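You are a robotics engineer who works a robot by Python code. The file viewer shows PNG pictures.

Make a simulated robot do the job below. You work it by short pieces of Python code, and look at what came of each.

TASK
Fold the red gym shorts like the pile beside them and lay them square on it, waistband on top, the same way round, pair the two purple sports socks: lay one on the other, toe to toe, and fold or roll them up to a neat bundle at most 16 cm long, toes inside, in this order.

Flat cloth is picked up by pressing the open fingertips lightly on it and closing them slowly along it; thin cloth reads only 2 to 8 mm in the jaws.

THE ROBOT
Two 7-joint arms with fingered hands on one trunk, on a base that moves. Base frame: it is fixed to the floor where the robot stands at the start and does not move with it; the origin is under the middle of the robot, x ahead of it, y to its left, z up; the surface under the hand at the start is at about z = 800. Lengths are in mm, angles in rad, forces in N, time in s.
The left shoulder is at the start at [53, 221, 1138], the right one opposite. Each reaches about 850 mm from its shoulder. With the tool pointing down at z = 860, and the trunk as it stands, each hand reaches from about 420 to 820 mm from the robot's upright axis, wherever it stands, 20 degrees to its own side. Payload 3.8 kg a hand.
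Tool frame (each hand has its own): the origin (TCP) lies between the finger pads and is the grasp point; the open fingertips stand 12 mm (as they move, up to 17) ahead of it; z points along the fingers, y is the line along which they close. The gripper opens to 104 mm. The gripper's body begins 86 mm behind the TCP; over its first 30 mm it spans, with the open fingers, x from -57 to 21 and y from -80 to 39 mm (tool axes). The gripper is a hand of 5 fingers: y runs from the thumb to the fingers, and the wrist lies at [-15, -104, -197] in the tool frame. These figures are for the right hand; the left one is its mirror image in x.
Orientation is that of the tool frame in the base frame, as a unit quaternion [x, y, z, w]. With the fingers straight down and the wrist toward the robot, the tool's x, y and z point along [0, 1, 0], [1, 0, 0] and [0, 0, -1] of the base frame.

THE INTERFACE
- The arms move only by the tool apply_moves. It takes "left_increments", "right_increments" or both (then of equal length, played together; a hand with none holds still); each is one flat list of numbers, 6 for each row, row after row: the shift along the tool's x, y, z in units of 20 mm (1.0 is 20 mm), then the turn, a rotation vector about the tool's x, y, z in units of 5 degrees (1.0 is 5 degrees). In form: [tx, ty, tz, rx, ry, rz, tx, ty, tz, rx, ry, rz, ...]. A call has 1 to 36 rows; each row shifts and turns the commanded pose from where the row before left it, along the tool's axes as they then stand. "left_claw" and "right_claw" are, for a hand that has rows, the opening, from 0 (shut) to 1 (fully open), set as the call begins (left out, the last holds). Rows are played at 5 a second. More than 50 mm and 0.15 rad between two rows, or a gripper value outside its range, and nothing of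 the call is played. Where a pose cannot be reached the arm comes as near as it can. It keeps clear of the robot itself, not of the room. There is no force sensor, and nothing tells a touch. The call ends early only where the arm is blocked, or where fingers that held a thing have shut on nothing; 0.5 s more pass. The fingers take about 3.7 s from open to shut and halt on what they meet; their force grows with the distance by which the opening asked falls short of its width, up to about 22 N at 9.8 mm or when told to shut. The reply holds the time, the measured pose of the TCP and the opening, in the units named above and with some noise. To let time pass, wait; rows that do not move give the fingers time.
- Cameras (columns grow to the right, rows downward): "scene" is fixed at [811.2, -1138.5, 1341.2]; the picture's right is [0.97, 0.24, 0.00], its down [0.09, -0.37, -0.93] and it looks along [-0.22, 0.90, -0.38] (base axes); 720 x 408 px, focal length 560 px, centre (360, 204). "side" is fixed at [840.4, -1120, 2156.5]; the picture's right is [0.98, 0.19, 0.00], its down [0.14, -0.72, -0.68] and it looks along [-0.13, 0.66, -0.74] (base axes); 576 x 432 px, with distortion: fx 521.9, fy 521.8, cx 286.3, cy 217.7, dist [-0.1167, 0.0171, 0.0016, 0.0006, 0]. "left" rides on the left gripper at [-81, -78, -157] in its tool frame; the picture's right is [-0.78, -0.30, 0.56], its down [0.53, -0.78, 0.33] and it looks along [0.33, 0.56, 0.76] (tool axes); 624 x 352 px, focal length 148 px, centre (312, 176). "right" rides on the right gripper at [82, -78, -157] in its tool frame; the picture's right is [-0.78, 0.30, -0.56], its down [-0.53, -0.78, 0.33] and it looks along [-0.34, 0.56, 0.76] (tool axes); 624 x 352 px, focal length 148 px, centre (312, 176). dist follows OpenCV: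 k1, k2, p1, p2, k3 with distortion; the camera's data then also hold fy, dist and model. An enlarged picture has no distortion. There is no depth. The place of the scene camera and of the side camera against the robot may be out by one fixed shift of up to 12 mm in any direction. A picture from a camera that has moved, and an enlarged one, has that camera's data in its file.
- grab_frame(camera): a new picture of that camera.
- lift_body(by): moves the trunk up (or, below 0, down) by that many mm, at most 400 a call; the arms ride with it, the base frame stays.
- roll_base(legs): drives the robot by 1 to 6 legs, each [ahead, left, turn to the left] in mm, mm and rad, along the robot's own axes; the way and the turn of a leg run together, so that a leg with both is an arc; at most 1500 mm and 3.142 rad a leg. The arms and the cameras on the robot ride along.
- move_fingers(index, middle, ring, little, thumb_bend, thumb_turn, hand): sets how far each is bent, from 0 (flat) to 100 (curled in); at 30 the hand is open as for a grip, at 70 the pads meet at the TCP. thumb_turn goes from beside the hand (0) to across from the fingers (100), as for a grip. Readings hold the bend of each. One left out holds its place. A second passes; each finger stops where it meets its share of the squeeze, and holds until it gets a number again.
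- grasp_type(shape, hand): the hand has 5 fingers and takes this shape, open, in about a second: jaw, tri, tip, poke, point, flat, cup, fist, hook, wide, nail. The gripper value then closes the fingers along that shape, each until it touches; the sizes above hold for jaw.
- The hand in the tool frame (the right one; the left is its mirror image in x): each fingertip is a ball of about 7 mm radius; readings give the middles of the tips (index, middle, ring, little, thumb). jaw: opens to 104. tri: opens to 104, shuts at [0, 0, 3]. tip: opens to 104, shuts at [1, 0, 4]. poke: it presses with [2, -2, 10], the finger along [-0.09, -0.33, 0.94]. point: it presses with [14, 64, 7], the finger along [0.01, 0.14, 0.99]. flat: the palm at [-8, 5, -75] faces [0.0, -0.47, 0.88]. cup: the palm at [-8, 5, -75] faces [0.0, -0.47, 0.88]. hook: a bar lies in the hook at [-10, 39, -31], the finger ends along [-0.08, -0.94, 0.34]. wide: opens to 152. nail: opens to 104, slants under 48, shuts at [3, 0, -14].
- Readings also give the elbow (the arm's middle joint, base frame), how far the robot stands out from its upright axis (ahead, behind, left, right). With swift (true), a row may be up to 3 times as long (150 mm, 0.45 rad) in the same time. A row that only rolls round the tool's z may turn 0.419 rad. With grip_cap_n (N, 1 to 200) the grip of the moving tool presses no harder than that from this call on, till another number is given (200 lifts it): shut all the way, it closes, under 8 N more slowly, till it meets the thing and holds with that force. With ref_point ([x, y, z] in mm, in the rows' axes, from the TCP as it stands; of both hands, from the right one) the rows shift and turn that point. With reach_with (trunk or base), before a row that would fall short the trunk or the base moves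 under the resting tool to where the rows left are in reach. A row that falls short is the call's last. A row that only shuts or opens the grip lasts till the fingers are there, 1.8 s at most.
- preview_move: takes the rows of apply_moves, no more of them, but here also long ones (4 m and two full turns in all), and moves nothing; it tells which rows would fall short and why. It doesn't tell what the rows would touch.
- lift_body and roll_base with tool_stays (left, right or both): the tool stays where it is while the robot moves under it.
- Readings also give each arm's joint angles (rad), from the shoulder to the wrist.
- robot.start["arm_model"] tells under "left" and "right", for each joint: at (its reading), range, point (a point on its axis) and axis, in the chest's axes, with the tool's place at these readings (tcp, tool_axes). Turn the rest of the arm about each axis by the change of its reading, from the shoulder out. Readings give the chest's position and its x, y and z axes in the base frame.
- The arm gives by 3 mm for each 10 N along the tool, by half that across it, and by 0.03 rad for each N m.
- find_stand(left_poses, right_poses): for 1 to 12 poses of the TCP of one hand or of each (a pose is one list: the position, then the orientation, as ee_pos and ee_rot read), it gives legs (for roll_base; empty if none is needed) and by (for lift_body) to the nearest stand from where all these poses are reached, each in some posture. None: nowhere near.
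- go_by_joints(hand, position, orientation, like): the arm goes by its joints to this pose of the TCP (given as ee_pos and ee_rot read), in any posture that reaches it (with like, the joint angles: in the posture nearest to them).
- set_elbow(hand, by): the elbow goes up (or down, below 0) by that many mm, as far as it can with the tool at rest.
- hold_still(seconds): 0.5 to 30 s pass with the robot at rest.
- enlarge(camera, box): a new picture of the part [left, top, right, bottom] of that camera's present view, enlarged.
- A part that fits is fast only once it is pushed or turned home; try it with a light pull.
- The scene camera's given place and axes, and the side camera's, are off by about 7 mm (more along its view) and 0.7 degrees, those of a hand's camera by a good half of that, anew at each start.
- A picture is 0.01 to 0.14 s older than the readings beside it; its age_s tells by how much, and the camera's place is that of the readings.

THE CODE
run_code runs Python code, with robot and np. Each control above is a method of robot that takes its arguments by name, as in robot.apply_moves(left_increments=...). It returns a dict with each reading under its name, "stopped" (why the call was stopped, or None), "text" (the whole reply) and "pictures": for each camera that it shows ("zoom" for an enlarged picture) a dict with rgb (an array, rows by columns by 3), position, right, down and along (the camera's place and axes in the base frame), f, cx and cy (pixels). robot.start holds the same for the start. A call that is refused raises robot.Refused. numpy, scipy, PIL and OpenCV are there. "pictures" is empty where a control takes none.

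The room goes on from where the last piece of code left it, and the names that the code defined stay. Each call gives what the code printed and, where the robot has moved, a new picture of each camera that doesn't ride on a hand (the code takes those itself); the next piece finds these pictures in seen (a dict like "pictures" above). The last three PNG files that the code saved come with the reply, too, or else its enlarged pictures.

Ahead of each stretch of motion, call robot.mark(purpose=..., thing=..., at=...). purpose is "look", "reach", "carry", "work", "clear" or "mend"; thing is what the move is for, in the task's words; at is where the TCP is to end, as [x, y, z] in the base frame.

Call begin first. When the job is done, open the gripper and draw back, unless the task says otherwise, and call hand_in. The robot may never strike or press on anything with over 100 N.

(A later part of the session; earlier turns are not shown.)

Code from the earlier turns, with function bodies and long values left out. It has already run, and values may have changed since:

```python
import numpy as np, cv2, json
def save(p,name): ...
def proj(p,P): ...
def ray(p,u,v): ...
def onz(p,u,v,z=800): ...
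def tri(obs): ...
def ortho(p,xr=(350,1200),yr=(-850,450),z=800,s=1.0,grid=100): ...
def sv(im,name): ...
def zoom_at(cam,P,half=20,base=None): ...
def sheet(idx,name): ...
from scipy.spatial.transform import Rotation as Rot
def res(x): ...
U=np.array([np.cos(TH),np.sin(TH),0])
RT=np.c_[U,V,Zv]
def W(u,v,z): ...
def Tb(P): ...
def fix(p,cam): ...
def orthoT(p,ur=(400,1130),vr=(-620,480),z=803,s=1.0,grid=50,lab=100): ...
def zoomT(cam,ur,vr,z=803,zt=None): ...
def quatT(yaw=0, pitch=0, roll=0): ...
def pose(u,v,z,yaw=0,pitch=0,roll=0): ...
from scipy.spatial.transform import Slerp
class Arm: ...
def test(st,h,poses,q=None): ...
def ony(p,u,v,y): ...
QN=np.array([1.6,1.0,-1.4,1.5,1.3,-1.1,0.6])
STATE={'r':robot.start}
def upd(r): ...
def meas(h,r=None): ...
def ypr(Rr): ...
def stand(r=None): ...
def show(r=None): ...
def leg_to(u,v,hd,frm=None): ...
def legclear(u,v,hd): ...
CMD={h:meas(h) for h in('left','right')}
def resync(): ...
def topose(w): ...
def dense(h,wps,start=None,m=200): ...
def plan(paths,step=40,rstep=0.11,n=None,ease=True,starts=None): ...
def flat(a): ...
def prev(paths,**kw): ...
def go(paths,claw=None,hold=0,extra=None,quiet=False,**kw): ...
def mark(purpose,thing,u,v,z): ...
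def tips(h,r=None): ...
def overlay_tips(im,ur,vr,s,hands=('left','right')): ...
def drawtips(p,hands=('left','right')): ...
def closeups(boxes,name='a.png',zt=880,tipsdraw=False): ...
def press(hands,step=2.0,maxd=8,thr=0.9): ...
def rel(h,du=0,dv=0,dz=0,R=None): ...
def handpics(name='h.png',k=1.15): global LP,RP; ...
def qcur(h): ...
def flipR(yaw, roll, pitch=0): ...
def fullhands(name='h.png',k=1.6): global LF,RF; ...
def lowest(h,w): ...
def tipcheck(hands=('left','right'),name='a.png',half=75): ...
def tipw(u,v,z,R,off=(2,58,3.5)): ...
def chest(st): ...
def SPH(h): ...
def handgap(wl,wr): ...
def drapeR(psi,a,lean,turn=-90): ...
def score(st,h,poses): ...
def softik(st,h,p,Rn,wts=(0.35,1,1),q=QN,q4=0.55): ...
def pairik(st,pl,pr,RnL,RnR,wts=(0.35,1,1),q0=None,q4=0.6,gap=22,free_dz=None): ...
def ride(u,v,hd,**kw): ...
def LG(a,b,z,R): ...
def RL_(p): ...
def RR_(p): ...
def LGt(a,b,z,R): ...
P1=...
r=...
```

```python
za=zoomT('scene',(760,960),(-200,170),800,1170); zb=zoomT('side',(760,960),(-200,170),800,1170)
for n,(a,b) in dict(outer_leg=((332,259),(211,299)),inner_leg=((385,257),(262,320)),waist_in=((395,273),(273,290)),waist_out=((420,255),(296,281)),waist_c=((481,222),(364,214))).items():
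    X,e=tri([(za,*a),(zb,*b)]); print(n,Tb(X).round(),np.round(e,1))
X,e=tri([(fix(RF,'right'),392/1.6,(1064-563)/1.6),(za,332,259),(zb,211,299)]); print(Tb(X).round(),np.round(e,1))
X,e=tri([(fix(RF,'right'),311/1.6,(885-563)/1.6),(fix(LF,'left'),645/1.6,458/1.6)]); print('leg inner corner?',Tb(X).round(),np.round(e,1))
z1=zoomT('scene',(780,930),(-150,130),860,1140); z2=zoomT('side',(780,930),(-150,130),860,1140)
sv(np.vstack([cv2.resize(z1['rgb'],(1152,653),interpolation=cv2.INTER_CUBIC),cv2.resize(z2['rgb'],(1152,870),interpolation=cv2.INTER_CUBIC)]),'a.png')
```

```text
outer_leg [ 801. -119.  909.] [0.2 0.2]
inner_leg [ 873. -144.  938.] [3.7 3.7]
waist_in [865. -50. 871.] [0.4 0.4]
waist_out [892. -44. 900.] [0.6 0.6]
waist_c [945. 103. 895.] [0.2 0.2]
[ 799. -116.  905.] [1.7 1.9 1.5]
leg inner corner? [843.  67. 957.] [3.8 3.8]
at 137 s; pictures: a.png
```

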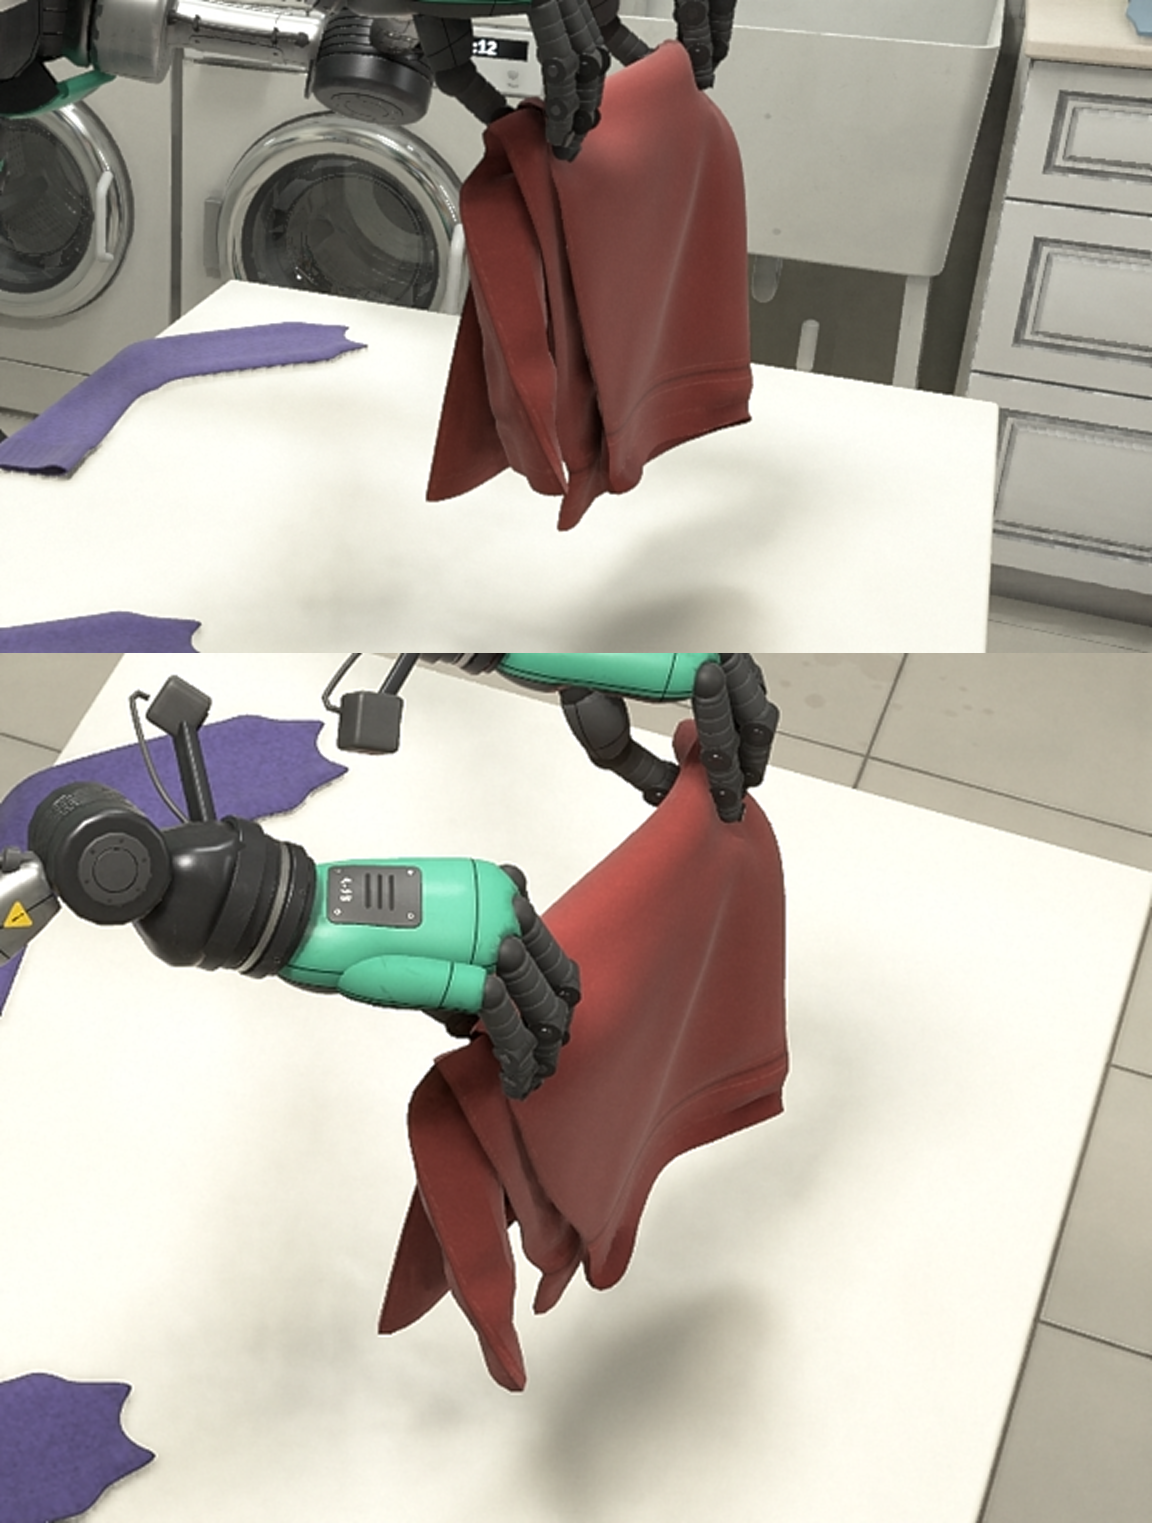

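```python
def nomR(h,a): return Rot.from_rotvec(-U*np.radians(a))*quatT(-62 if h=='left' else -57,14)
for s3 in[(195,-242,-10),(184,-242,-16),(172,-242,-22)]:
  for dz in(-50,-100):
    o=''
    for v,z in[(-525,1090),(-520,995),(-410,925),(-300,858)]:
        a=pairik(s3+(dz,),W(988,v-3,z),W(805,v+3,z),nomR('left',25),nomR('right',15),wts=(0.6,1,0.7),q4=0.5)
        o+=' | L%s R%s e%.0f'%(a['dl'].round().astype(int),a['dr'].round().astype(int),a['e'])
    print(s3,dz,legclear(*s3)[1],o)
```

```text
(195, -242, -10) -50 22  | L[ -3 -39  30] R[15  3  2] e3 | L[  8 -43  26] R[24  4  4] e5 | L[-9 -4 14] R[ 8 -3  7] e0 | L[ 1 -2  9] R[ 6 -2  8] e0
(195, -242, -10) -100 22  | L[-29  -6  25] R[11 -3 13] e0 | L[-19  -7  22] R[13 -3 17] e0 | L[-1 -3 14] R[10 -2 10] e0 | L[-9 -5 15] R[11 -2 10] e0
(184, -242, -16) -50 22  | L[-21  -8  23] R[14 -5 14] e0 | L[-16  -8  24] R[20 -7 15] e0 | L[-2 -2  9] R[ 2 -1  2] e0 | L[-1 -3  9] R[ 8 -3 10] e0
(184, -242, -16) -100 22  | L[-20  -5  18] R[ 8 -3  7] e0 | L[-18  -6  14] R[ 4 -1  3] e0 | L[-1 -1 12] R[ 5 -2  7] e0 | L[-10  -4  13] R[ 6 -3  9] e0
(172, -242, -22) -50 21  | L[-20  -6  16] R[ 4 -2  6] e0 | L[-14  -6  16] R[ 6 -4 14] e0 | L[-1 -2  7] R[ 1 -1  3] e0 | L[-6 -5 17] R[15 -6 20] e0
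(172, -242, -22) -100 21  | L[-24  -6  19] R[ 7 -2  8] e0 | L[-9 -3 11] R[ 3 -1  3] e0 | L[-1 -1  6] R[ 1 -1  2] e0 | L[-12  -5  21] R[14 -7 17] e0
at 137 s; pictures: none, as the robot has not moved
```

```python
mark('carry','red gym shorts',988,-523,1095)
lg=leg_to(182,-236,-16); print(lg)
r=ride(182,-236,-16); show()
s=stand(); print(legclear(*s))
KP={}
for nm,v,z,dz in[('hi',-520,1095,-50),('lo',-518,995,-100),('m',-410,925,-100),('end',-300,858,-100)]:
    best=None
    for k in range(3):
        q0=np.r_[QN,QN]+np.random.RandomState(k).randn(14)*0.2*(k>0)
        a=pairik(tuple(s)+(dz,),W(988,v-3,z),W(805,v+3,z),nomR('left',25),nomR('right',15),wts=(0.6,1,0.7),q4=0.55,q0=q0)
        if best is None or a['cost']<best['cost']: best=a
    KP[nm]=best; print(nm,best['dl'].round(),best['dr'].round(),round(best['e'],1),round(best['gap']),best['x'].round(2))
def mix(Ra,Rb,t): return Slerp([0,1],Rot.concatenate([Ra,Rb]))(t)
pl0=Tb(CMD['left'][0]); pr0=Tb(CMD['right'][0]); print(pl0,pr0)
def swing(t,c1,ang1,z1):
    c0=(pl0+pr0)[:2]/2; d=(pl0-pr0)[:2]; a0=np.arctan2(d[1],d[0]); Ls=np.linalg.norm(d)
    c=c0+(np.array(c1)-c0)*t; a=a0+(np.radians(ang1)-a0)*t; e=np.array([np.cos(a),np.sin(a)])*Ls/2
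    z=pl0[2]+(z1-pl0[2])*t; return (*(c+e),z),(*(c-e),z-4)
P1={'left':[],'right':[]}
for t in(0.25,0.5,0.75,1.0):
    a,b=swing(t,(896.5,-520),-2,1099)
    P1['left'].append(a+(mix(CMD['left'][1],KP['hi']['RL'],t),)); P1['right'].append(b+(mix(CMD['right'][1],KP['hi']['RR'],t),))
    print(np.round(a),np.round(b),round(handgap(P1['left'][-1],P1['right'][-1])))
r=prev(P1,step=25,rstep=0.085)
```

```text
[9.679068218798172, -327.19593975841747, -0.2006921905584123]
STOPPED: stopped in leg 1: the robot was blocked (the scanner: something stands in the base's way); the commanded pose is now the measured one
t 142.8 stand [220.8 -24.9  -8.3] trunk [-167.0, 289.0] chest [240.6, -78.7, 1090.6]
left [ 872.2  -43.7 1113.8] ypr [ 8.4 31.8 -0.3] w 0.0 q [ 1.62  0.32 -0.95  1.7   0.2  -1.78  1.03] elb [ 612.  214. 1050.]
right [ 821.2 -219.1 1110.3] ypr [16.6 28.   0. ] w 0.0 q [ 2.    0.94 -1.38  1.86  1.18 -0.91  0.66] elb [ 416. -494. 1129.]
[143, 30, 234, 225, 247, 328]
hi [-35.  15.  26.] [16. -3. 35.] 137.5 73 [ 1.81 -0.3  -1.56  0.57 -0.26 -0.26  2.59  1.87  1.19 -1.2   1.59  1.09 -1.19  0.7  -0.5 ]
lo [-38.  29.  29.] [ 9. -4. 17.] 125.4 21 [ 1.82 -0.3  -1.57  0.58 -0.12 -0.26  2.66  1.88  1.18 -1.28  1.79  0.71 -1.41  1.13 -1.  ]
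m [-11. -16.  29.] [35.  3. 21.] 48.9 22 [ 1.67 -0.3  -1.42  0.55 -0.51 -0.34  1.92  1.88  1.08 -1.34  1.74  1.12 -1.38  1.24 -1.  ]
end [-10.  -6.  22.] [24. -5. 14.] 0.3 22 [ 1.57 -0.11 -1.31  0.55  0.72  0.03  0.67  1.79  0.84 -1.49  1.94  0.69 -1.6   1.79 -1.  ]
[ 872.247  -43.705 1113.8  ] [ 821.188 -219.052 1110.3  ]
[ 912. -154. 1110.] [ 807. -303. 1106.] 58
[ 946. -272. 1106.] [ 798. -379. 1102.] 66
[ 971. -396. 1103.] [ 797. -449. 1099.] 65
[ 988. -523. 1099.] [ 805. -517. 1095.] 58
22 rows: left hand would fall short: row 15, 16, 17, 18, 19, 20, 21, 22 (row 15: joint 2 at its end (1 is at the shoulder); short by 27.0 mm and 0.052 rad; no clear posture reaches the last pose from here; it does with the base 141.0 mm ahead and -141.0 to the left and the trunk moved by -150.0; with reach_with the robot looks for a place from which the rows are in reach)
left fingertips at the last pose, as now bent (base frame): [[855.0, -723.0, 1104.0], [865.0, -718.0, 1093.0], [875.0, -708.0, 1081.0], [883.0, -691.0, 1076.0], [844.0, -718.0, 1089.0]]
right fingertips at the last pose, as now bent (base frame): [[688.0, -670.0, 1092.0], [678.0, -683.0, 1090.0], [665.0, -696.0, 1092.0], [652.0, -707.0, 1102.0], [671.0, -663.0, 1088.0]]
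at 143 s; pictures: scene, side
```

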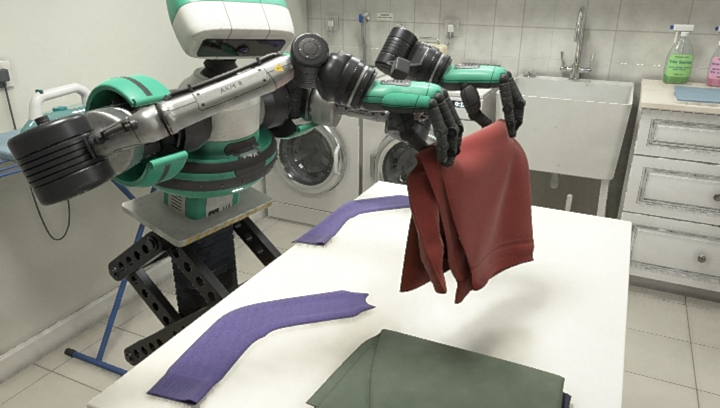

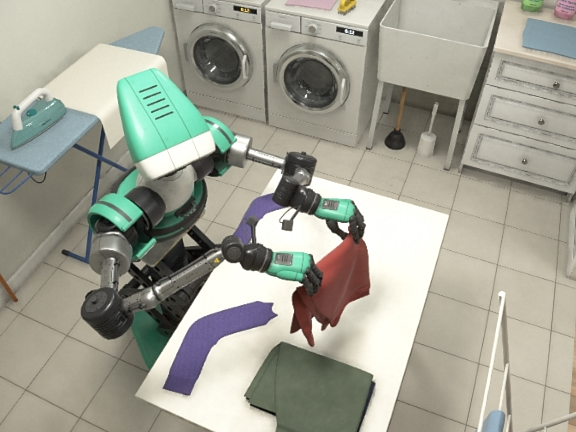

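```python
print(STATE['r']['text'][:400]); print(STATE['r']['stands out'])
def fs(lp=None,rp=None):
    kw={}
    if lp: kw['left_poses']=[flat(np.r_[topose(w)[0],topose(w)[1].as_quat()]) for w in lp]
    if rp: kw['right_poses']=[flat(np.r_[topose(w)[0],topose(w)[1].as_quat()]) for w in rp]
    r=robot.find_stand(**kw)
    if r['legs'] is None: return None
    s=stand().copy()
    for a,l,t in r['legs']:
        h=np.radians(s[2]); s[0]+=a*np.cos(h)-l*np.sin(h); s[1]+=a*np.sin(h)+l*np.cos(h); s[2]+=np.degrees(t)
    return s.round(),r['by'],'clear',legclear(*s)[1],'dist',round(np.hypot(482-s[0],-213-s[1])),legclear(*s)[2:]
for u,v in[(950,-500),(1000,-500),(1030,-500),(1060,-500),(1000,-600),(1050,-400),(1080,-350),(1100,-300),(1000,-700)]:
    print(u,v,'R',fs(rp=[(u,v,900,0)]),'| L',fs(lp=[(u,v,900,-40)]))
```

```text
time_s: 142.8
left_ee_pos: [844.1, -224.1, 1113.8]
left_ee_rot: [0.701, 0.658, 0.186, 0.201]
left_gripper_width: 0.0
left_shape: jaw
left_bend: [70.0, 71.0, 71.0, 72.0, 63.0, 100.0]
left_fingertips: [[-7.1, 2.1, 4.1], [9.4, 1.8, 4.2], [27.8, 1.8, 0.7], [41.6, 1.7, -12.4], [-1.0, -15.6, 3.5]]
left_joint angles: [1.618, 0.318, -0.949, 1.695, 0.195, -1.775, 1.031]
left_elbow: [643.0, 82.1, 1050.0]
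ri
[670.0, 350.0, 360.0, 510.0]
950 -500 R (array([ 103., -311.,   52.]), 0.0, 'clear', 70, 'dist', 391, [117, 85, 54, 111]) | L (array([ 114., -237.,  -68.]), -100.0, 'clear', 16, 'dist', 369, [187, 172, 165, 211])
1000 -500 R (array([ 103., -311.,   52.]), 0.0, 'clear', 70, 'dist', 391, [117, 85, 54, 111]) | L None
1030 -500 R (array([1303.,  120.,  -23.]), 0.0, 'clear', 589, 'dist', 886, [781, 870, 966, 1072]) | L None
1060 -500 R (array([1303.,  120.,  -23.]), 0.0, 'clear', 589, 'dist', 886, [781, 870, 966, 1072]) | L None
1000 -600 R None | L None
1050 -400 R (array([1303.,  120.,   -8.]), 0.0, 'clear', 549, 'dist', 886, [790, 874, 964, 1073]) | L (array([1303.,  120.,   82.]), 100.0, 'clear', 585, 'dist', 886, [783, 873, 970, 1076])
1080 -350 R (array([1303.,  120.,   -8.]), 0.0, 'clear', 549, 'dist', 886, [790, 874, 964, 1073]) | L (array([1303.,  120.,   82.]), 100.0, 'clear', 585, 'dist', 886, [783, 873, 970, 1076])
1100 -300 R (array([1303.,  120.,   -8.]), 0.0, 'clear', 549, 'dist', 886, [790, 874, 964, 1073]) | L (array([1303.,  120.,   82.]), 0.0, 'clear', 585, 'dist', 886, [783, 873, 970, 1076])
1000 -700 R None | L None
at 143 s; pictures: scene, side
```

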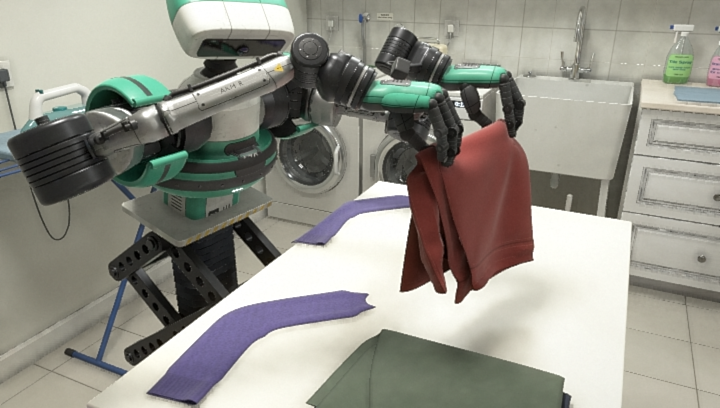

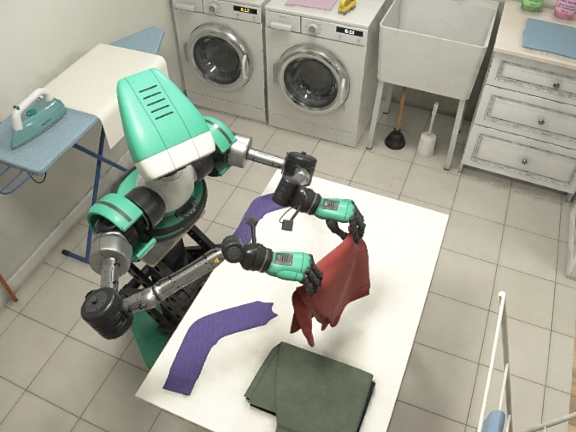

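```python
def bestpair(st,v,z,aL=25,aR=15,uL=988,uR=805,q4=0.5,tries=3):
    best=None
    for k in range(tries):
        q0=np.r_[QN,QN]+np.random.RandomState(k).randn(14)*0.25*(k>0)
        a=pairik(st,W(uL,v-3,z),W(uR,v+3,z),nomR('left',aL),nomR('right',aR),wts=(0.6,1,0.7),q4=q4,q0=q0)
        if best is None or a['cost']<best['cost']: best=a
    return best
for s3 in[(148,-275,-10),(148,-275,-16),(148,-275,-22),(148,-250,-18)]:
  for dz in(-50,-100,-140):
    o=''
    for v,z in[(-520,1090),(-518,995),(-410,925),(-300,858)]:
        a=bestpair(s3+(dz,),v,z,tries=2)
        o+=' | L%s R%s e%.0f'%(a['dl'].round().astype(int),a['dr'].round().astype(int),a['e'])
    print(s3,dz,legclear(*s3)[1:],o)
```

```text
(148, -275, -10) -50 [62, 133, 69, 17, 76]  | L[-38   8  46] R[ 26 -20  42] e21 | L[-33  12  49] R[ 27 -17  41] e25 | L[-12  -8  29] R[ 36 -10  20] e0 | L[ 0 -1 25] R[21 -9 22] e0
(148, -275, -10) -100 [62, 133, 69, 17, 76]  | L[-41   6  44] R[ 34 -17  31] e10 | L[  5 -44  31] R[11 -2 21] e7 | L[-13  -5  19] R[14 -5 11] e0 | L[-1 -2 15] R[ 9 -4 11] e0
(148, -275, -10) -140 [62, 133, 69, 17, 76]  | L[-12 -38  35] R[-1 -3 13] e3 | L[-25  -5  32] R[ 22 -13  26] e0 | L[-10  -5  13] R[ 6 -4 12] e0 | L[-2 -3 13] R[ 7 -3 10] e0
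(148, -275, -16) -50 [48, 149, 76, 32, 69]  | L[-30   1  36] R[ 26 -15  25] e1 | L[-30  13  45] R[ 23 -18  16] e1 | L[-6 -1 20] R[ 9 -8 14] e0 | L[ 3 -3 15] R[15 -6 21] e0
(148, -275, -16) -100 [48, 149, 76, 32, 69]  | L[-25  -9  24] R[ 8 -7 17] e0 | L[-20  -9  22] R[14 -5 11] e0 | L[-5 -2 11] R[ 3 -2  4] e0 | L[ 0 -2 10] R[13 -6 19] e0
(148, -275, -16) -140 [48, 149, 76, 32, 69]  | L[-27  -8  20] R[-1 -5 12] e0 | L[-19  -7  17] R[ 3 -4 12] e0 | L[-2 -2  7] R[0 0 1] e0 | L[ 5 -2 14] R[15 -4 17] e0
(148, -275, -22) -50 [33, 164, 93, 43, 65]  | L[-18  -7  19] R[ 2 -6 16] e0 | L[-10  -1  22] R[ 8 -9 19] e0 | L[-2 -3 10] R[ 5 -4 12] e0 | L[-7 -7 24] R[22 -9 27] e0
(148, -275, -22) -100 [33, 164, 93, 43, 65]  | L[-18  -6  14] R[-2 -6 14] e0 | L[-14  -4  13] R[ 5 -2  4] e0 | L[-7 -3  9] R[ 4 -4 11] e0 | L[ 6 -2 16] R[22 -7 25] e0
(148, -275, -22) -140 [33, 164, 93, 43, 65]  | L[-19  -6  13] R[-2 -3  7] e0 | L[-10  -3  10] R[ 0 -1  3] e0 | L[-1 -3 13] R[ 4 -4 11] e0 | L[11 -2 21] R[18 -9 28] e0
(148, -250, -18) -50 [50, 164, 95, 55, 91]  | L[ -1 -41  31] R[ 8 -1  9] e3 | L[-31  12  46] R[ 27 -18  23] e6 | L[-6 -4 18] R[12 -5 16] e0 | L[ 2 -3 15] R[13 -6 20] e0
(148, -250, -18) -100 [50, 164, 95, 55, 91]  | L[-24  -7  27] R[  7 -13  24] e0 | L[-20  -8  24] R[16 -7 15] e0 | L[-5 -2 11] R[ 3 -2  4] e0 | L[-1 -2 10] R[10 -6 18] e0
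(148, -250, -18) -140 [50, 164, 95, 55, 91]  | L[-29  -8  22] R[-1 -6 14] e0 | L[-20  -7  18] R[ 5 -4 10] e0 | L[-2 -2  7] R[0 0 0] e0 | L[-12  -6  16] R[ 9 -6 17] e0
at 143 s; pictures: none, as the robot has not moved
```

```python
mark('carry','red gym shorts',988,-523,1095)
l1=leg_to(152,-100,-11); l2=leg_to(147,-268,-19,frm=np.array([152,-100,-11.]))
r=upd(robot.roll_base(legs=[l1,l2])); show()
if not r['stopped']:
    r=upd(robot.lift_body(by=-60,tool_stays='both')); show(); print(r['chest axes'], chest(tuple(stand())+(-110,)))
resync()
fullhands()
```

```text
t 145.8 stand [ 144.4 -266.4  -18.6] trunk [-167.0, 289.0] chest [115.9, -306.7, 1090.5]
left [ 783.8 -406.6 1113.4] ypr [-2.1 32.  -0.2] w 0.0 q [ 1.62  0.32 -0.95  1.7   0.19 -1.78  1.03] elb [ 575. -106. 1050.]
right [ 701.5 -569.2 1110.1] ypr [ 5.9 28.   0. ] w 0.0 q [ 2.    0.94 -1.38  1.86  1.18 -0.91  0.67] elb [ 253. -766. 1129.]
t 147.7 stand [ 144.4 -266.3  -18.6] trunk [-107.0, 349.0] chest [139.0, -321.1, 1021.6]
left [ 782.8 -406.9 1113.7] ypr [-2.2 32.  -0.1] w 0.0 q [ 1.84  0.26 -0.87  1.66  0.24 -1.89  0.94] elb [ 600. -130. 1016.]
right [ 700.7 -568.9 1110.6] ypr [ 6.  28.1  0.1] w 0.0 q [ 2.2   0.9  -1.27  1.82  1.3  -1.07  0.61] elb [ 280. -769. 1080.]
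[[0.8157, -0.4864, -0.3131], [0.5122, 0.8589, 0.0], [0.2689, -0.1604, 0.9497]] (array([ 128.868, -318.23 , 1025.6  ]), array([[ 0.821,  0.509,  0.257],
       [-0.486,  0.861, -0.152],
       [-0.299, -0.   ,  0.954]]))
at 149 s; pictures: scene, side, h.png
```

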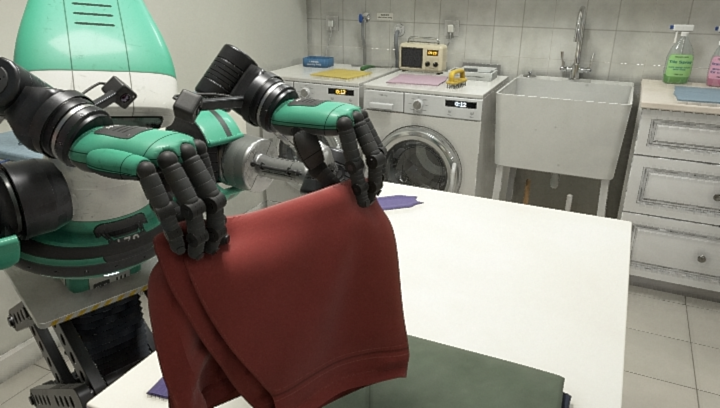

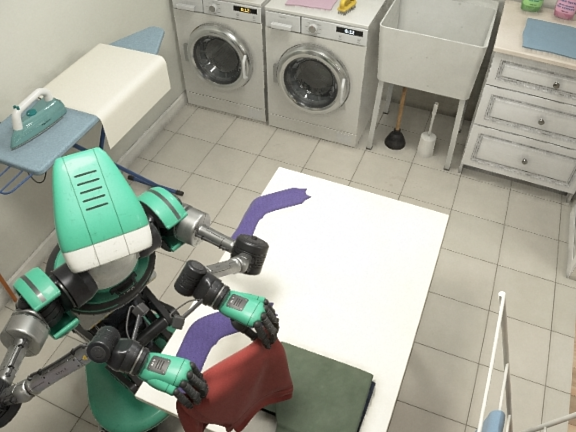

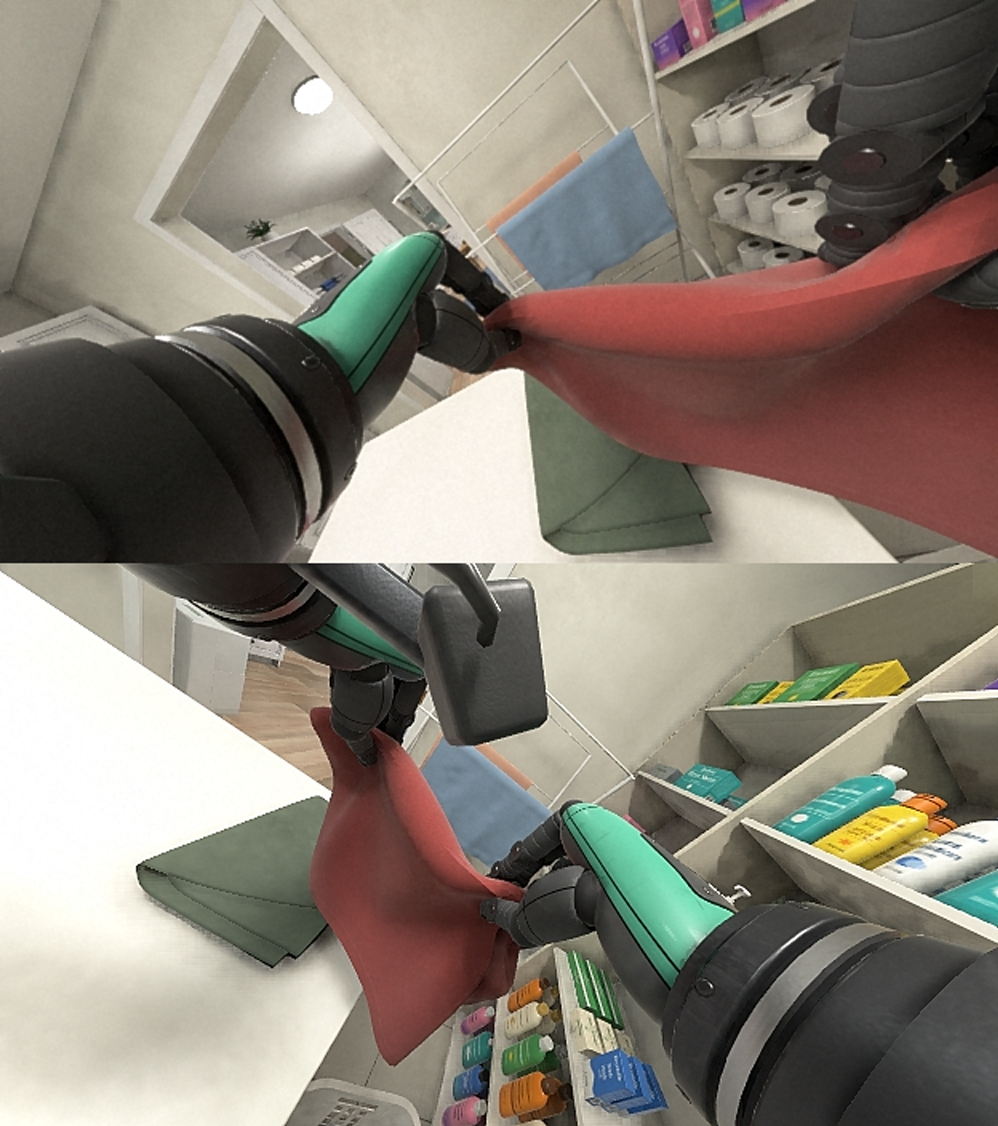

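```python
import inspect
show()
a=robot.grab_frame(camera='scene')['pictures']['scene']; b=robot.grab_frame(camera='side')['pictures']['side']
from PIL import Image
Image.fromarray(a['rgb']).resize((1440,816)).save('a.png'); Image.fromarray(b['rgb']).resize((1152,864)).save('b.png')
```

```text
t 147.7 stand [ 144.4 -266.3  -18.6] trunk [-107.0, 349.0] chest [139.0, -321.1, 1021.6]
left [ 782.8 -406.9 1113.7] ypr [-2.2 32.  -0.1] w 0.0 q [ 1.84  0.26 -0.87  1.66  0.24 -1.89  0.94] elb [ 600. -130. 1016.]
right [ 700.7 -568.9 1110.6] ypr [ 6.  28.1  0.1] w 0.0 q [ 2.2   0.9  -1.27  1.82  1.3  -1.07  0.61] elb [ 280. -769. 1080.]
at 149 s; pictures: a.png, b.png
```

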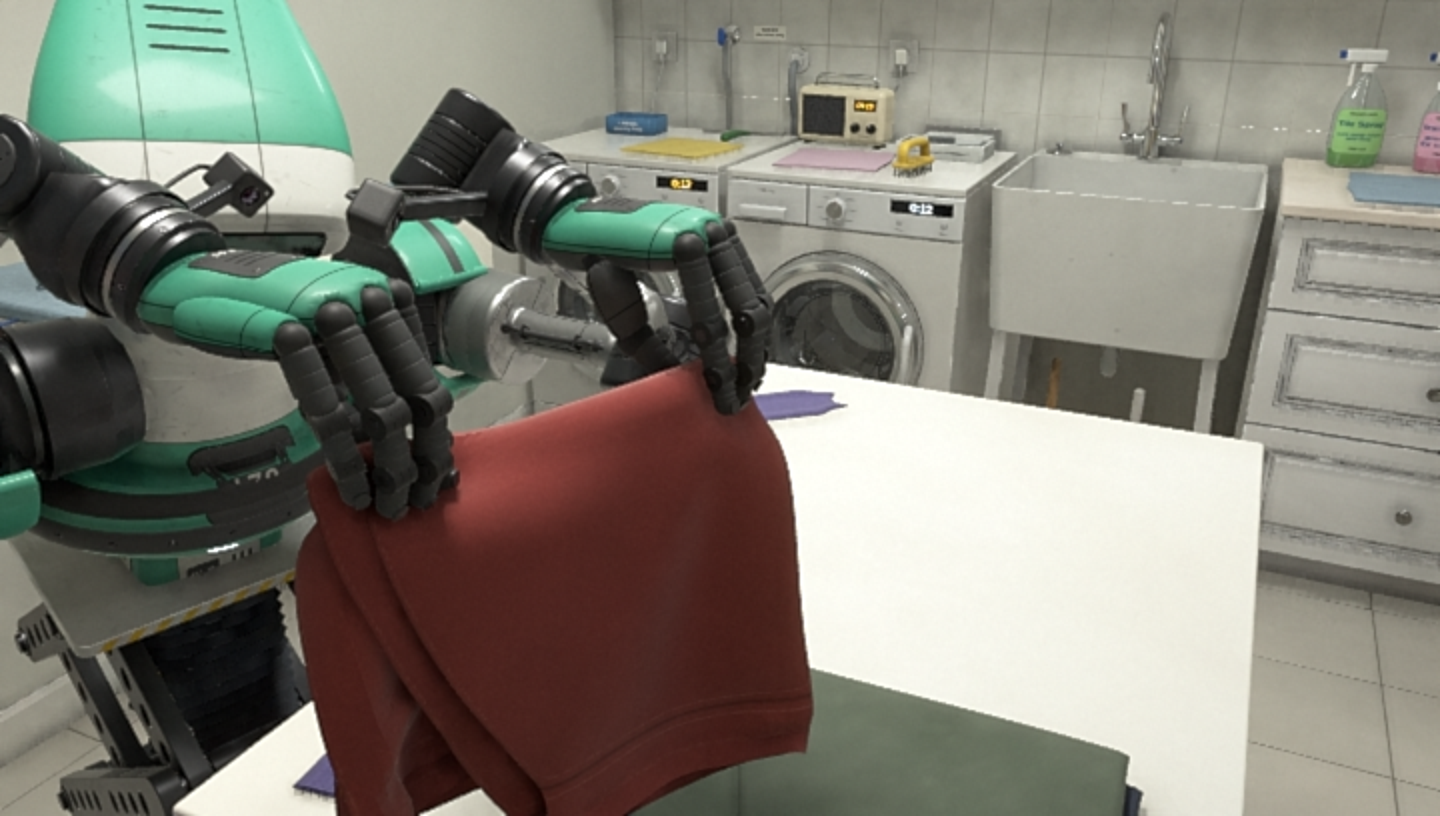

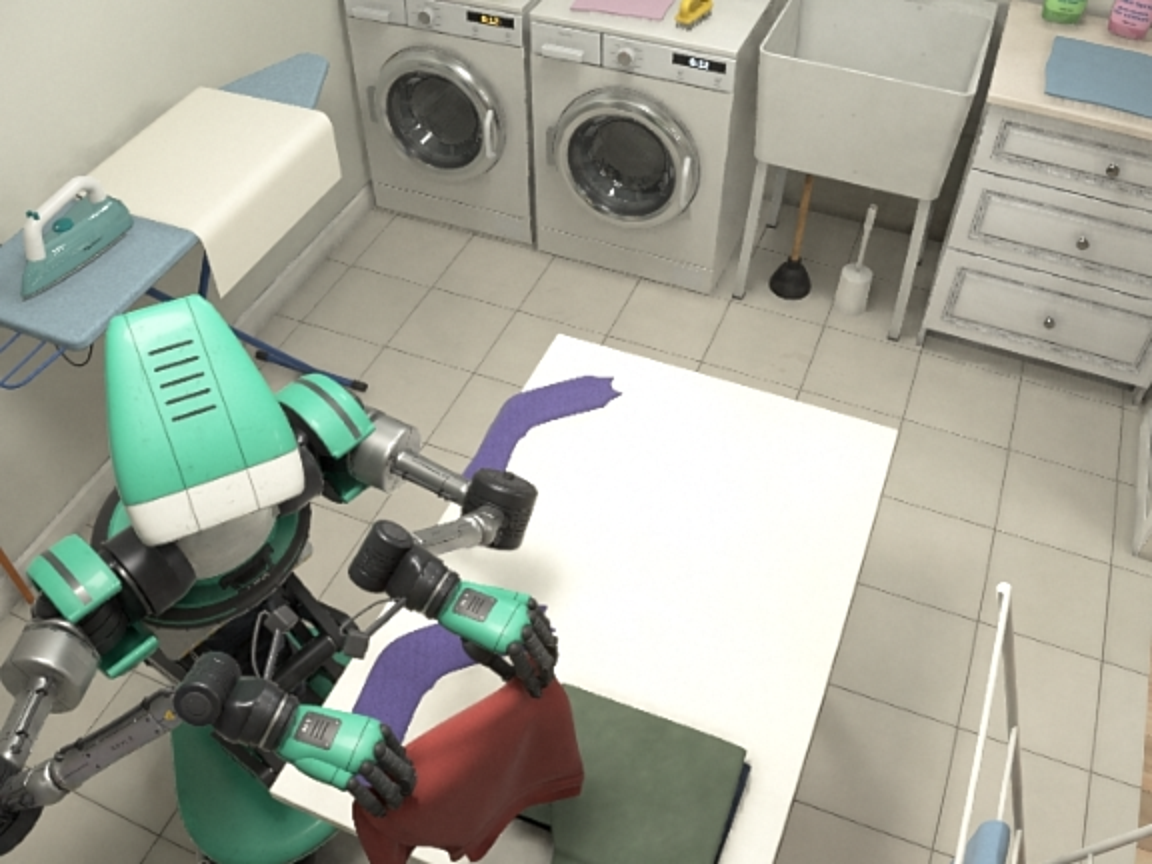

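```python
st=tuple(stand())+(-110,)
KP={}
for k,(v,z) in dict(hi=(-520,1095),lo=(-518,995),m=(-410,925),end=(-300,858)).items():
    a=bestpair(st,v,z); KP[k]=a
    print(k,'cost %.1f e %.1f gap %.0f'%(a['cost'],a['e'],a['gap']),'dl',a['dl'].round(0),'dr',a['dr'].round(0))
    for h,key in (('left','RL'),('right','RR')):
        M=RT.T@a[key].as_matrix(); print('  ',h,'x',M[:,0].round(2),'y',M[:,1].round(2),'z',M[:,2].round(2))
pl0=Tb(CMD['left'][0]); pr0=Tb(CMD['right'][0]); RL0=CMD['left'][1]; RR0=CMD['right'][1]
PL=[];PR=[]
for t in (0.25,0.5,0.75,1):
    a,b=swing(t,(896.5,-520),-2,1105)
    PL.append(a+(mix(RL0,KP['hi']['RL'],t),)); PR.append(b+(mix(RR0,KP['hi']['RR'],t),))
    print(np.round(a),np.round(b),handgap(PL[-1],PR[-1]))
prev({'left':PL,'right':PR},step=25,rstep=0.085)
```

```text
hi cost 0.1 e 0.1 gap 22 dl [-24.  -8.  22.] dr [ 2. -7. 17.]
   left x [ 0.71  0.63 -0.32] y [ 0.52 -0.17  0.84] z [ 0.47 -0.76 -0.45]
   right x [ 0.66  0.75 -0.03] y [ 0.66 -0.56  0.5 ] z [ 0.36 -0.35 -0.86]
lo cost 0.1 e 0.1 gap 22 dl [-21.  -7.  19.] dr [ 8. -3.  8.]
   left x [ 0.74  0.61 -0.29] y [ 0.52 -0.25  0.82] z [ 0.42 -0.76 -0.5 ]
   right x [ 0.76  0.65 -0.01] y [ 0.61 -0.7   0.37] z [ 0.24 -0.29 -0.93]
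m cost 0.0 e 0.1 gap 22 dl [-4. -3. 10.] dr [ 2. -2.  5.]
   left x [ 0.81  0.56 -0.19] y [ 0.53 -0.54  0.65] z [ 0.26 -0.63 -0.73]
   right x [ 0.79  0.6  -0.1 ] y [ 0.58 -0.69  0.44] z [ 0.2  -0.4  -0.89]
end cost 0.1 e 0.2 gap 25 dl [-12.  -6.  21.] dr [13. -8. 22.]
   left x [ 0.7   0.67 -0.23] y [ 0.57 -0.34  0.75] z [ 0.43 -0.66 -0.62]
   right x [0.59 0.8  0.11] y [ 0.72 -0.58  0.38] z [ 0.37 -0.14 -0.92]
[ 843. -430. 1112.] [ 718. -562. 1108.] 40.767586838192
[ 897. -458. 1109.] [ 741. -550. 1105.] 33.622904459347495
[ 946. -490. 1107.] [ 770. -534. 1103.] 24.646923737133775
[ 987. -523. 1105.] [ 806. -517. 1101.] 18.844985106517996
13 rows: every row is in reach
left fingertips at the last pose, as now bent (base frame): [[854.0, -724.0, 1107.0], [867.0, -716.0, 1102.0], [881.0, -705.0, 1097.0], [889.0, -687.0, 1099.0], [850.0, -715.0, 1091.0]]
right fingertips at the last pose, as now bent (base frame): [[690.0, -675.0, 1098.0], [676.0, -684.0, 1098.0], [660.0, -692.0, 1101.0], [644.0, -695.0, 1113.0], [675.0, -665.0, 1091.0]]
at 149 s; pictures: scene, side
```

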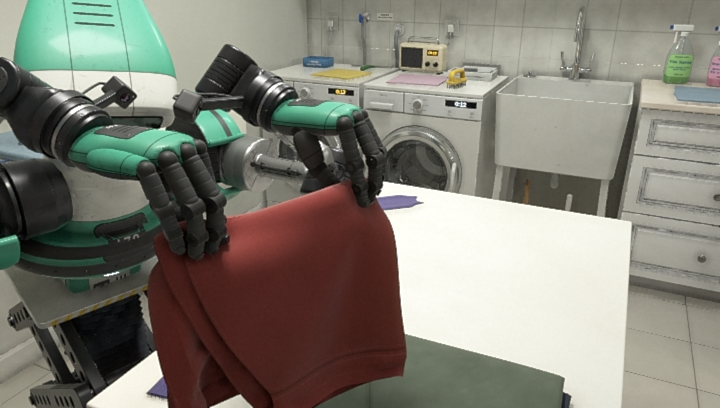

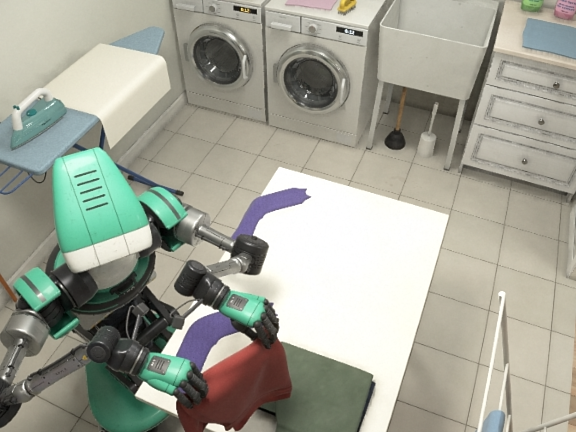

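```python
mark('carry','red gym shorts',987,-523,1105)
r=go({'left':PL,'right':PR},step=25,rstep=0.085,hold=2)
print(r['stopped']); show()
fullhands('h.png')
a=robot.grab_frame(camera='scene')['pictures']['scene']; b=robot.grab_frame(camera='side')['pictures']['side']
sv(cv2.resize(a['rgb'],None,fx=2,fy=2,interpolation=cv2.INTER_CUBIC),'a.png')
sv(robot.enlarge(camera='side',box=[130,260,450,432])['pictures']['zoom']['rgb'],'b.png')
```

```text
left n 15 at [ 986.8 -522.1 1103.6] err [-0.4  1.  -1.4] rot err [ 0.2 -0.1 -0.1] w 0.0 bend [71.0, 71.0, 71.0, 72.0, 63.0, 100.0] trunk 349.0
right n 15 at [ 807.7 -519.3 1100.6] err [ 2.  -2.5 -0.4] rot err [-0.1 -0.2 -0.3] w 0.0 bend [66.0, 70.0, 71.0, 72.0, 66.0, 100.0] trunk 349.0
None
t 152.4 stand [ 144.4 -266.3  -18.6] trunk [-107.0, 349.0] chest [139.2, -321.0, 1023.3]
left [ 986.8 -522.1 1103.6] ypr [-18.5  56.6 -34.9] w 0.0 q [ 1.82  0.16 -0.9   0.66  1.47 -0.22 -0.14] elb [ 594. -159. 1010.]
right [ 807.7 -519.3 1100.6] ypr [-40.5  30.4  -1.9] w 0.0 q [ 2.31  0.15 -1.53  1.22  0.76 -1.62  1.3 ] elb [ 414. -607. 1132.]
at 154 s; pictures: scene, side, h.png, a.png, b.png
```

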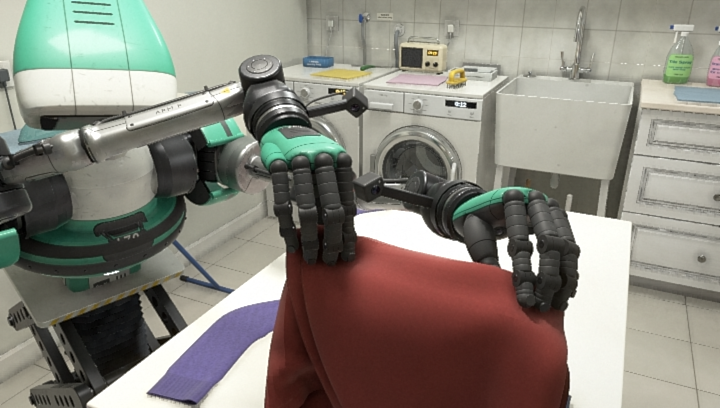

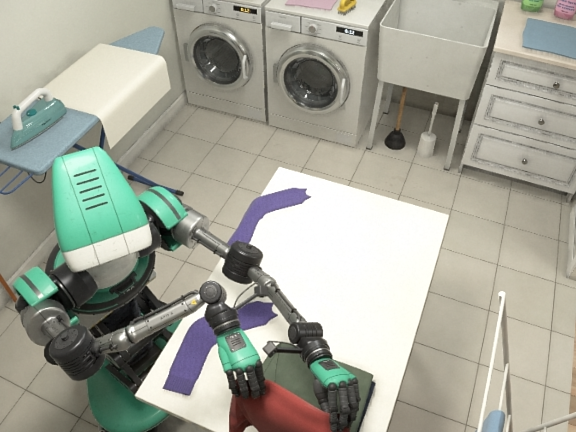

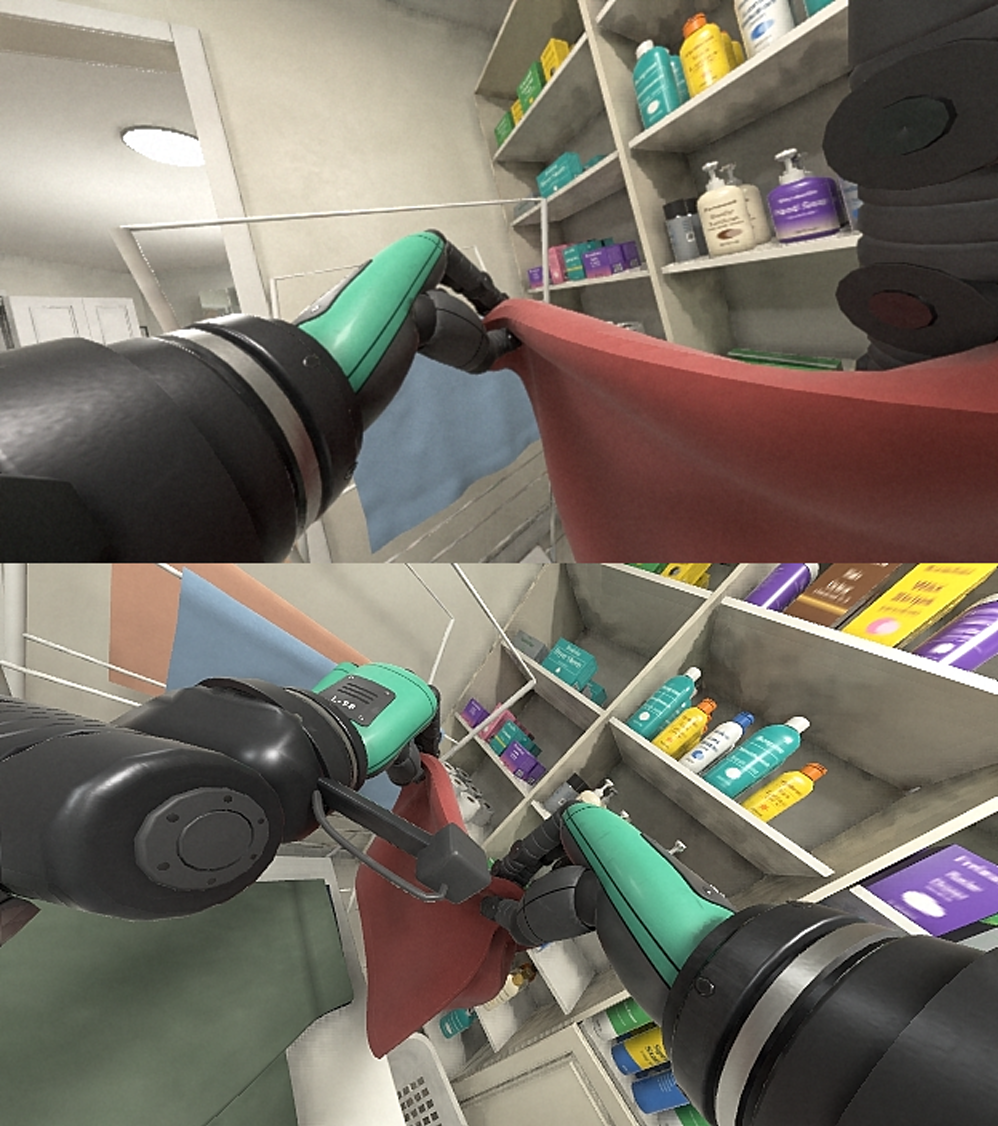

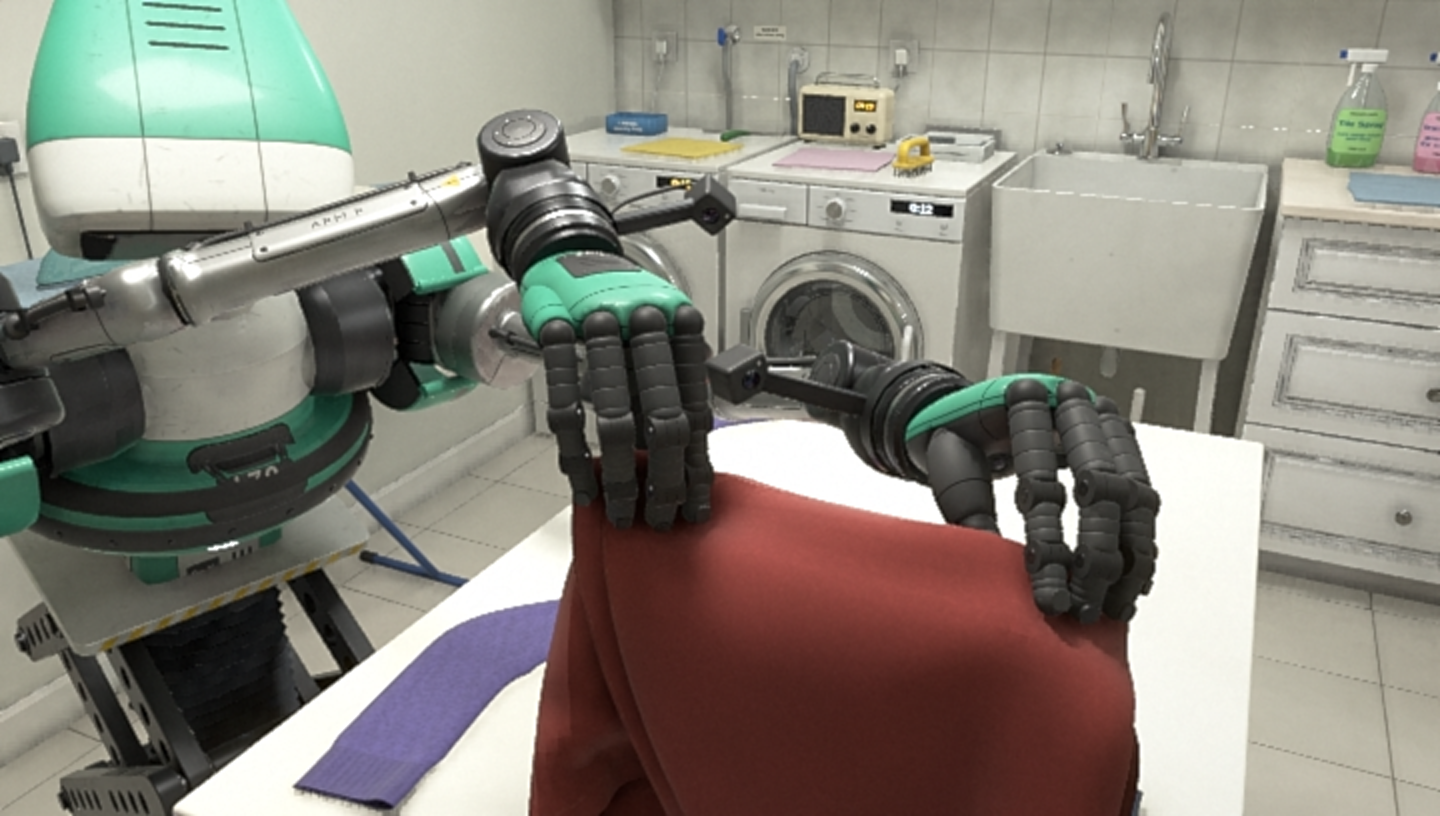

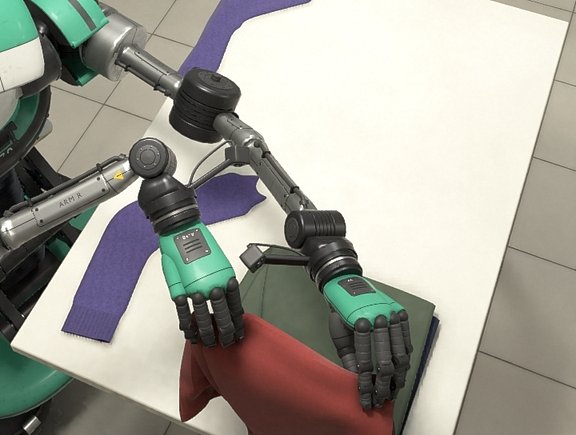

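```python
z1=robot.enlarge(camera='right',box=[150,150,400,352])['pictures']['zoom']
z2=robot.enlarge(camera='left',box=[260,150,624,352])['pictures']['zoom']
def drawpts(p,pts,col=(255,255,0),im=None,k=1):
    im=(p['rgb'].copy() if im is None else im)
    for q in pts:
        x,y=proj(p,np.array([W(*q)]))[0]*k
        cv2.circle(im,(int(x),int(y)),3,col,-1)
    return im
def drawline(p,pts,col=(255,255,0),im=None,k=1,closed=False):
    im=(np.ascontiguousarray(p['rgb'].copy()) if im is None else im)
    P=np.array([W(*q) for q in pts]); 
    if closed: P=np.vstack([P,P[:1]])
    D=np.vstack([np.linspace(a,b,20) for a,b in zip(P[:-1],P[1:])])
    ok=((D-np.array(p['position']))@np.array(p['along']))>5
    uv=(proj(p,D[ok])*k).astype(np.int32)
    cv2.polylines(im,[uv.reshape(-1,1,2)],False,col,1,cv2.LINE_AA); return im
k=2.2
im=cv2.resize(z1['rgb'],None,fx=k,fy=k,interpolation=cv2.INTER_CUBIC)
drawline(z1,[(1021,-254,829),(1021,-520,829),(828,-520,829),(745,-254,829)],im=im,k=k,closed=True)
drawline(z1,[(1098,-254,799),(1098,-554,799),(600,-554,799)],col=(0,255,255),im=im,k=k)
for u in (1021,805,750):
    drawline(z1,[(u,-520,1100),(u,-520,829)],col=(0,255,0),im=im,k=k)
    drawpts(z1,[(u,-520,z) for z in (1100,1050,1000,950,900,850)],col=(0,255,0),im=im,k=k)
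sv(im,'a.png'); sv(cv2.resize(z2['rgb'],None,fx=1.5,fy=1.5),'b.png'); print(Tb(np.array(z1['position'])),Tb(np.array(z2['position'])),z1['rgb'].shape)
```

```text
[ 752.406 -359.114 1193.7  ] [ 814.851 -440.305 1134.6  ] (352, 624, 3)
at 154 s; pictures: a.png, b.png
```

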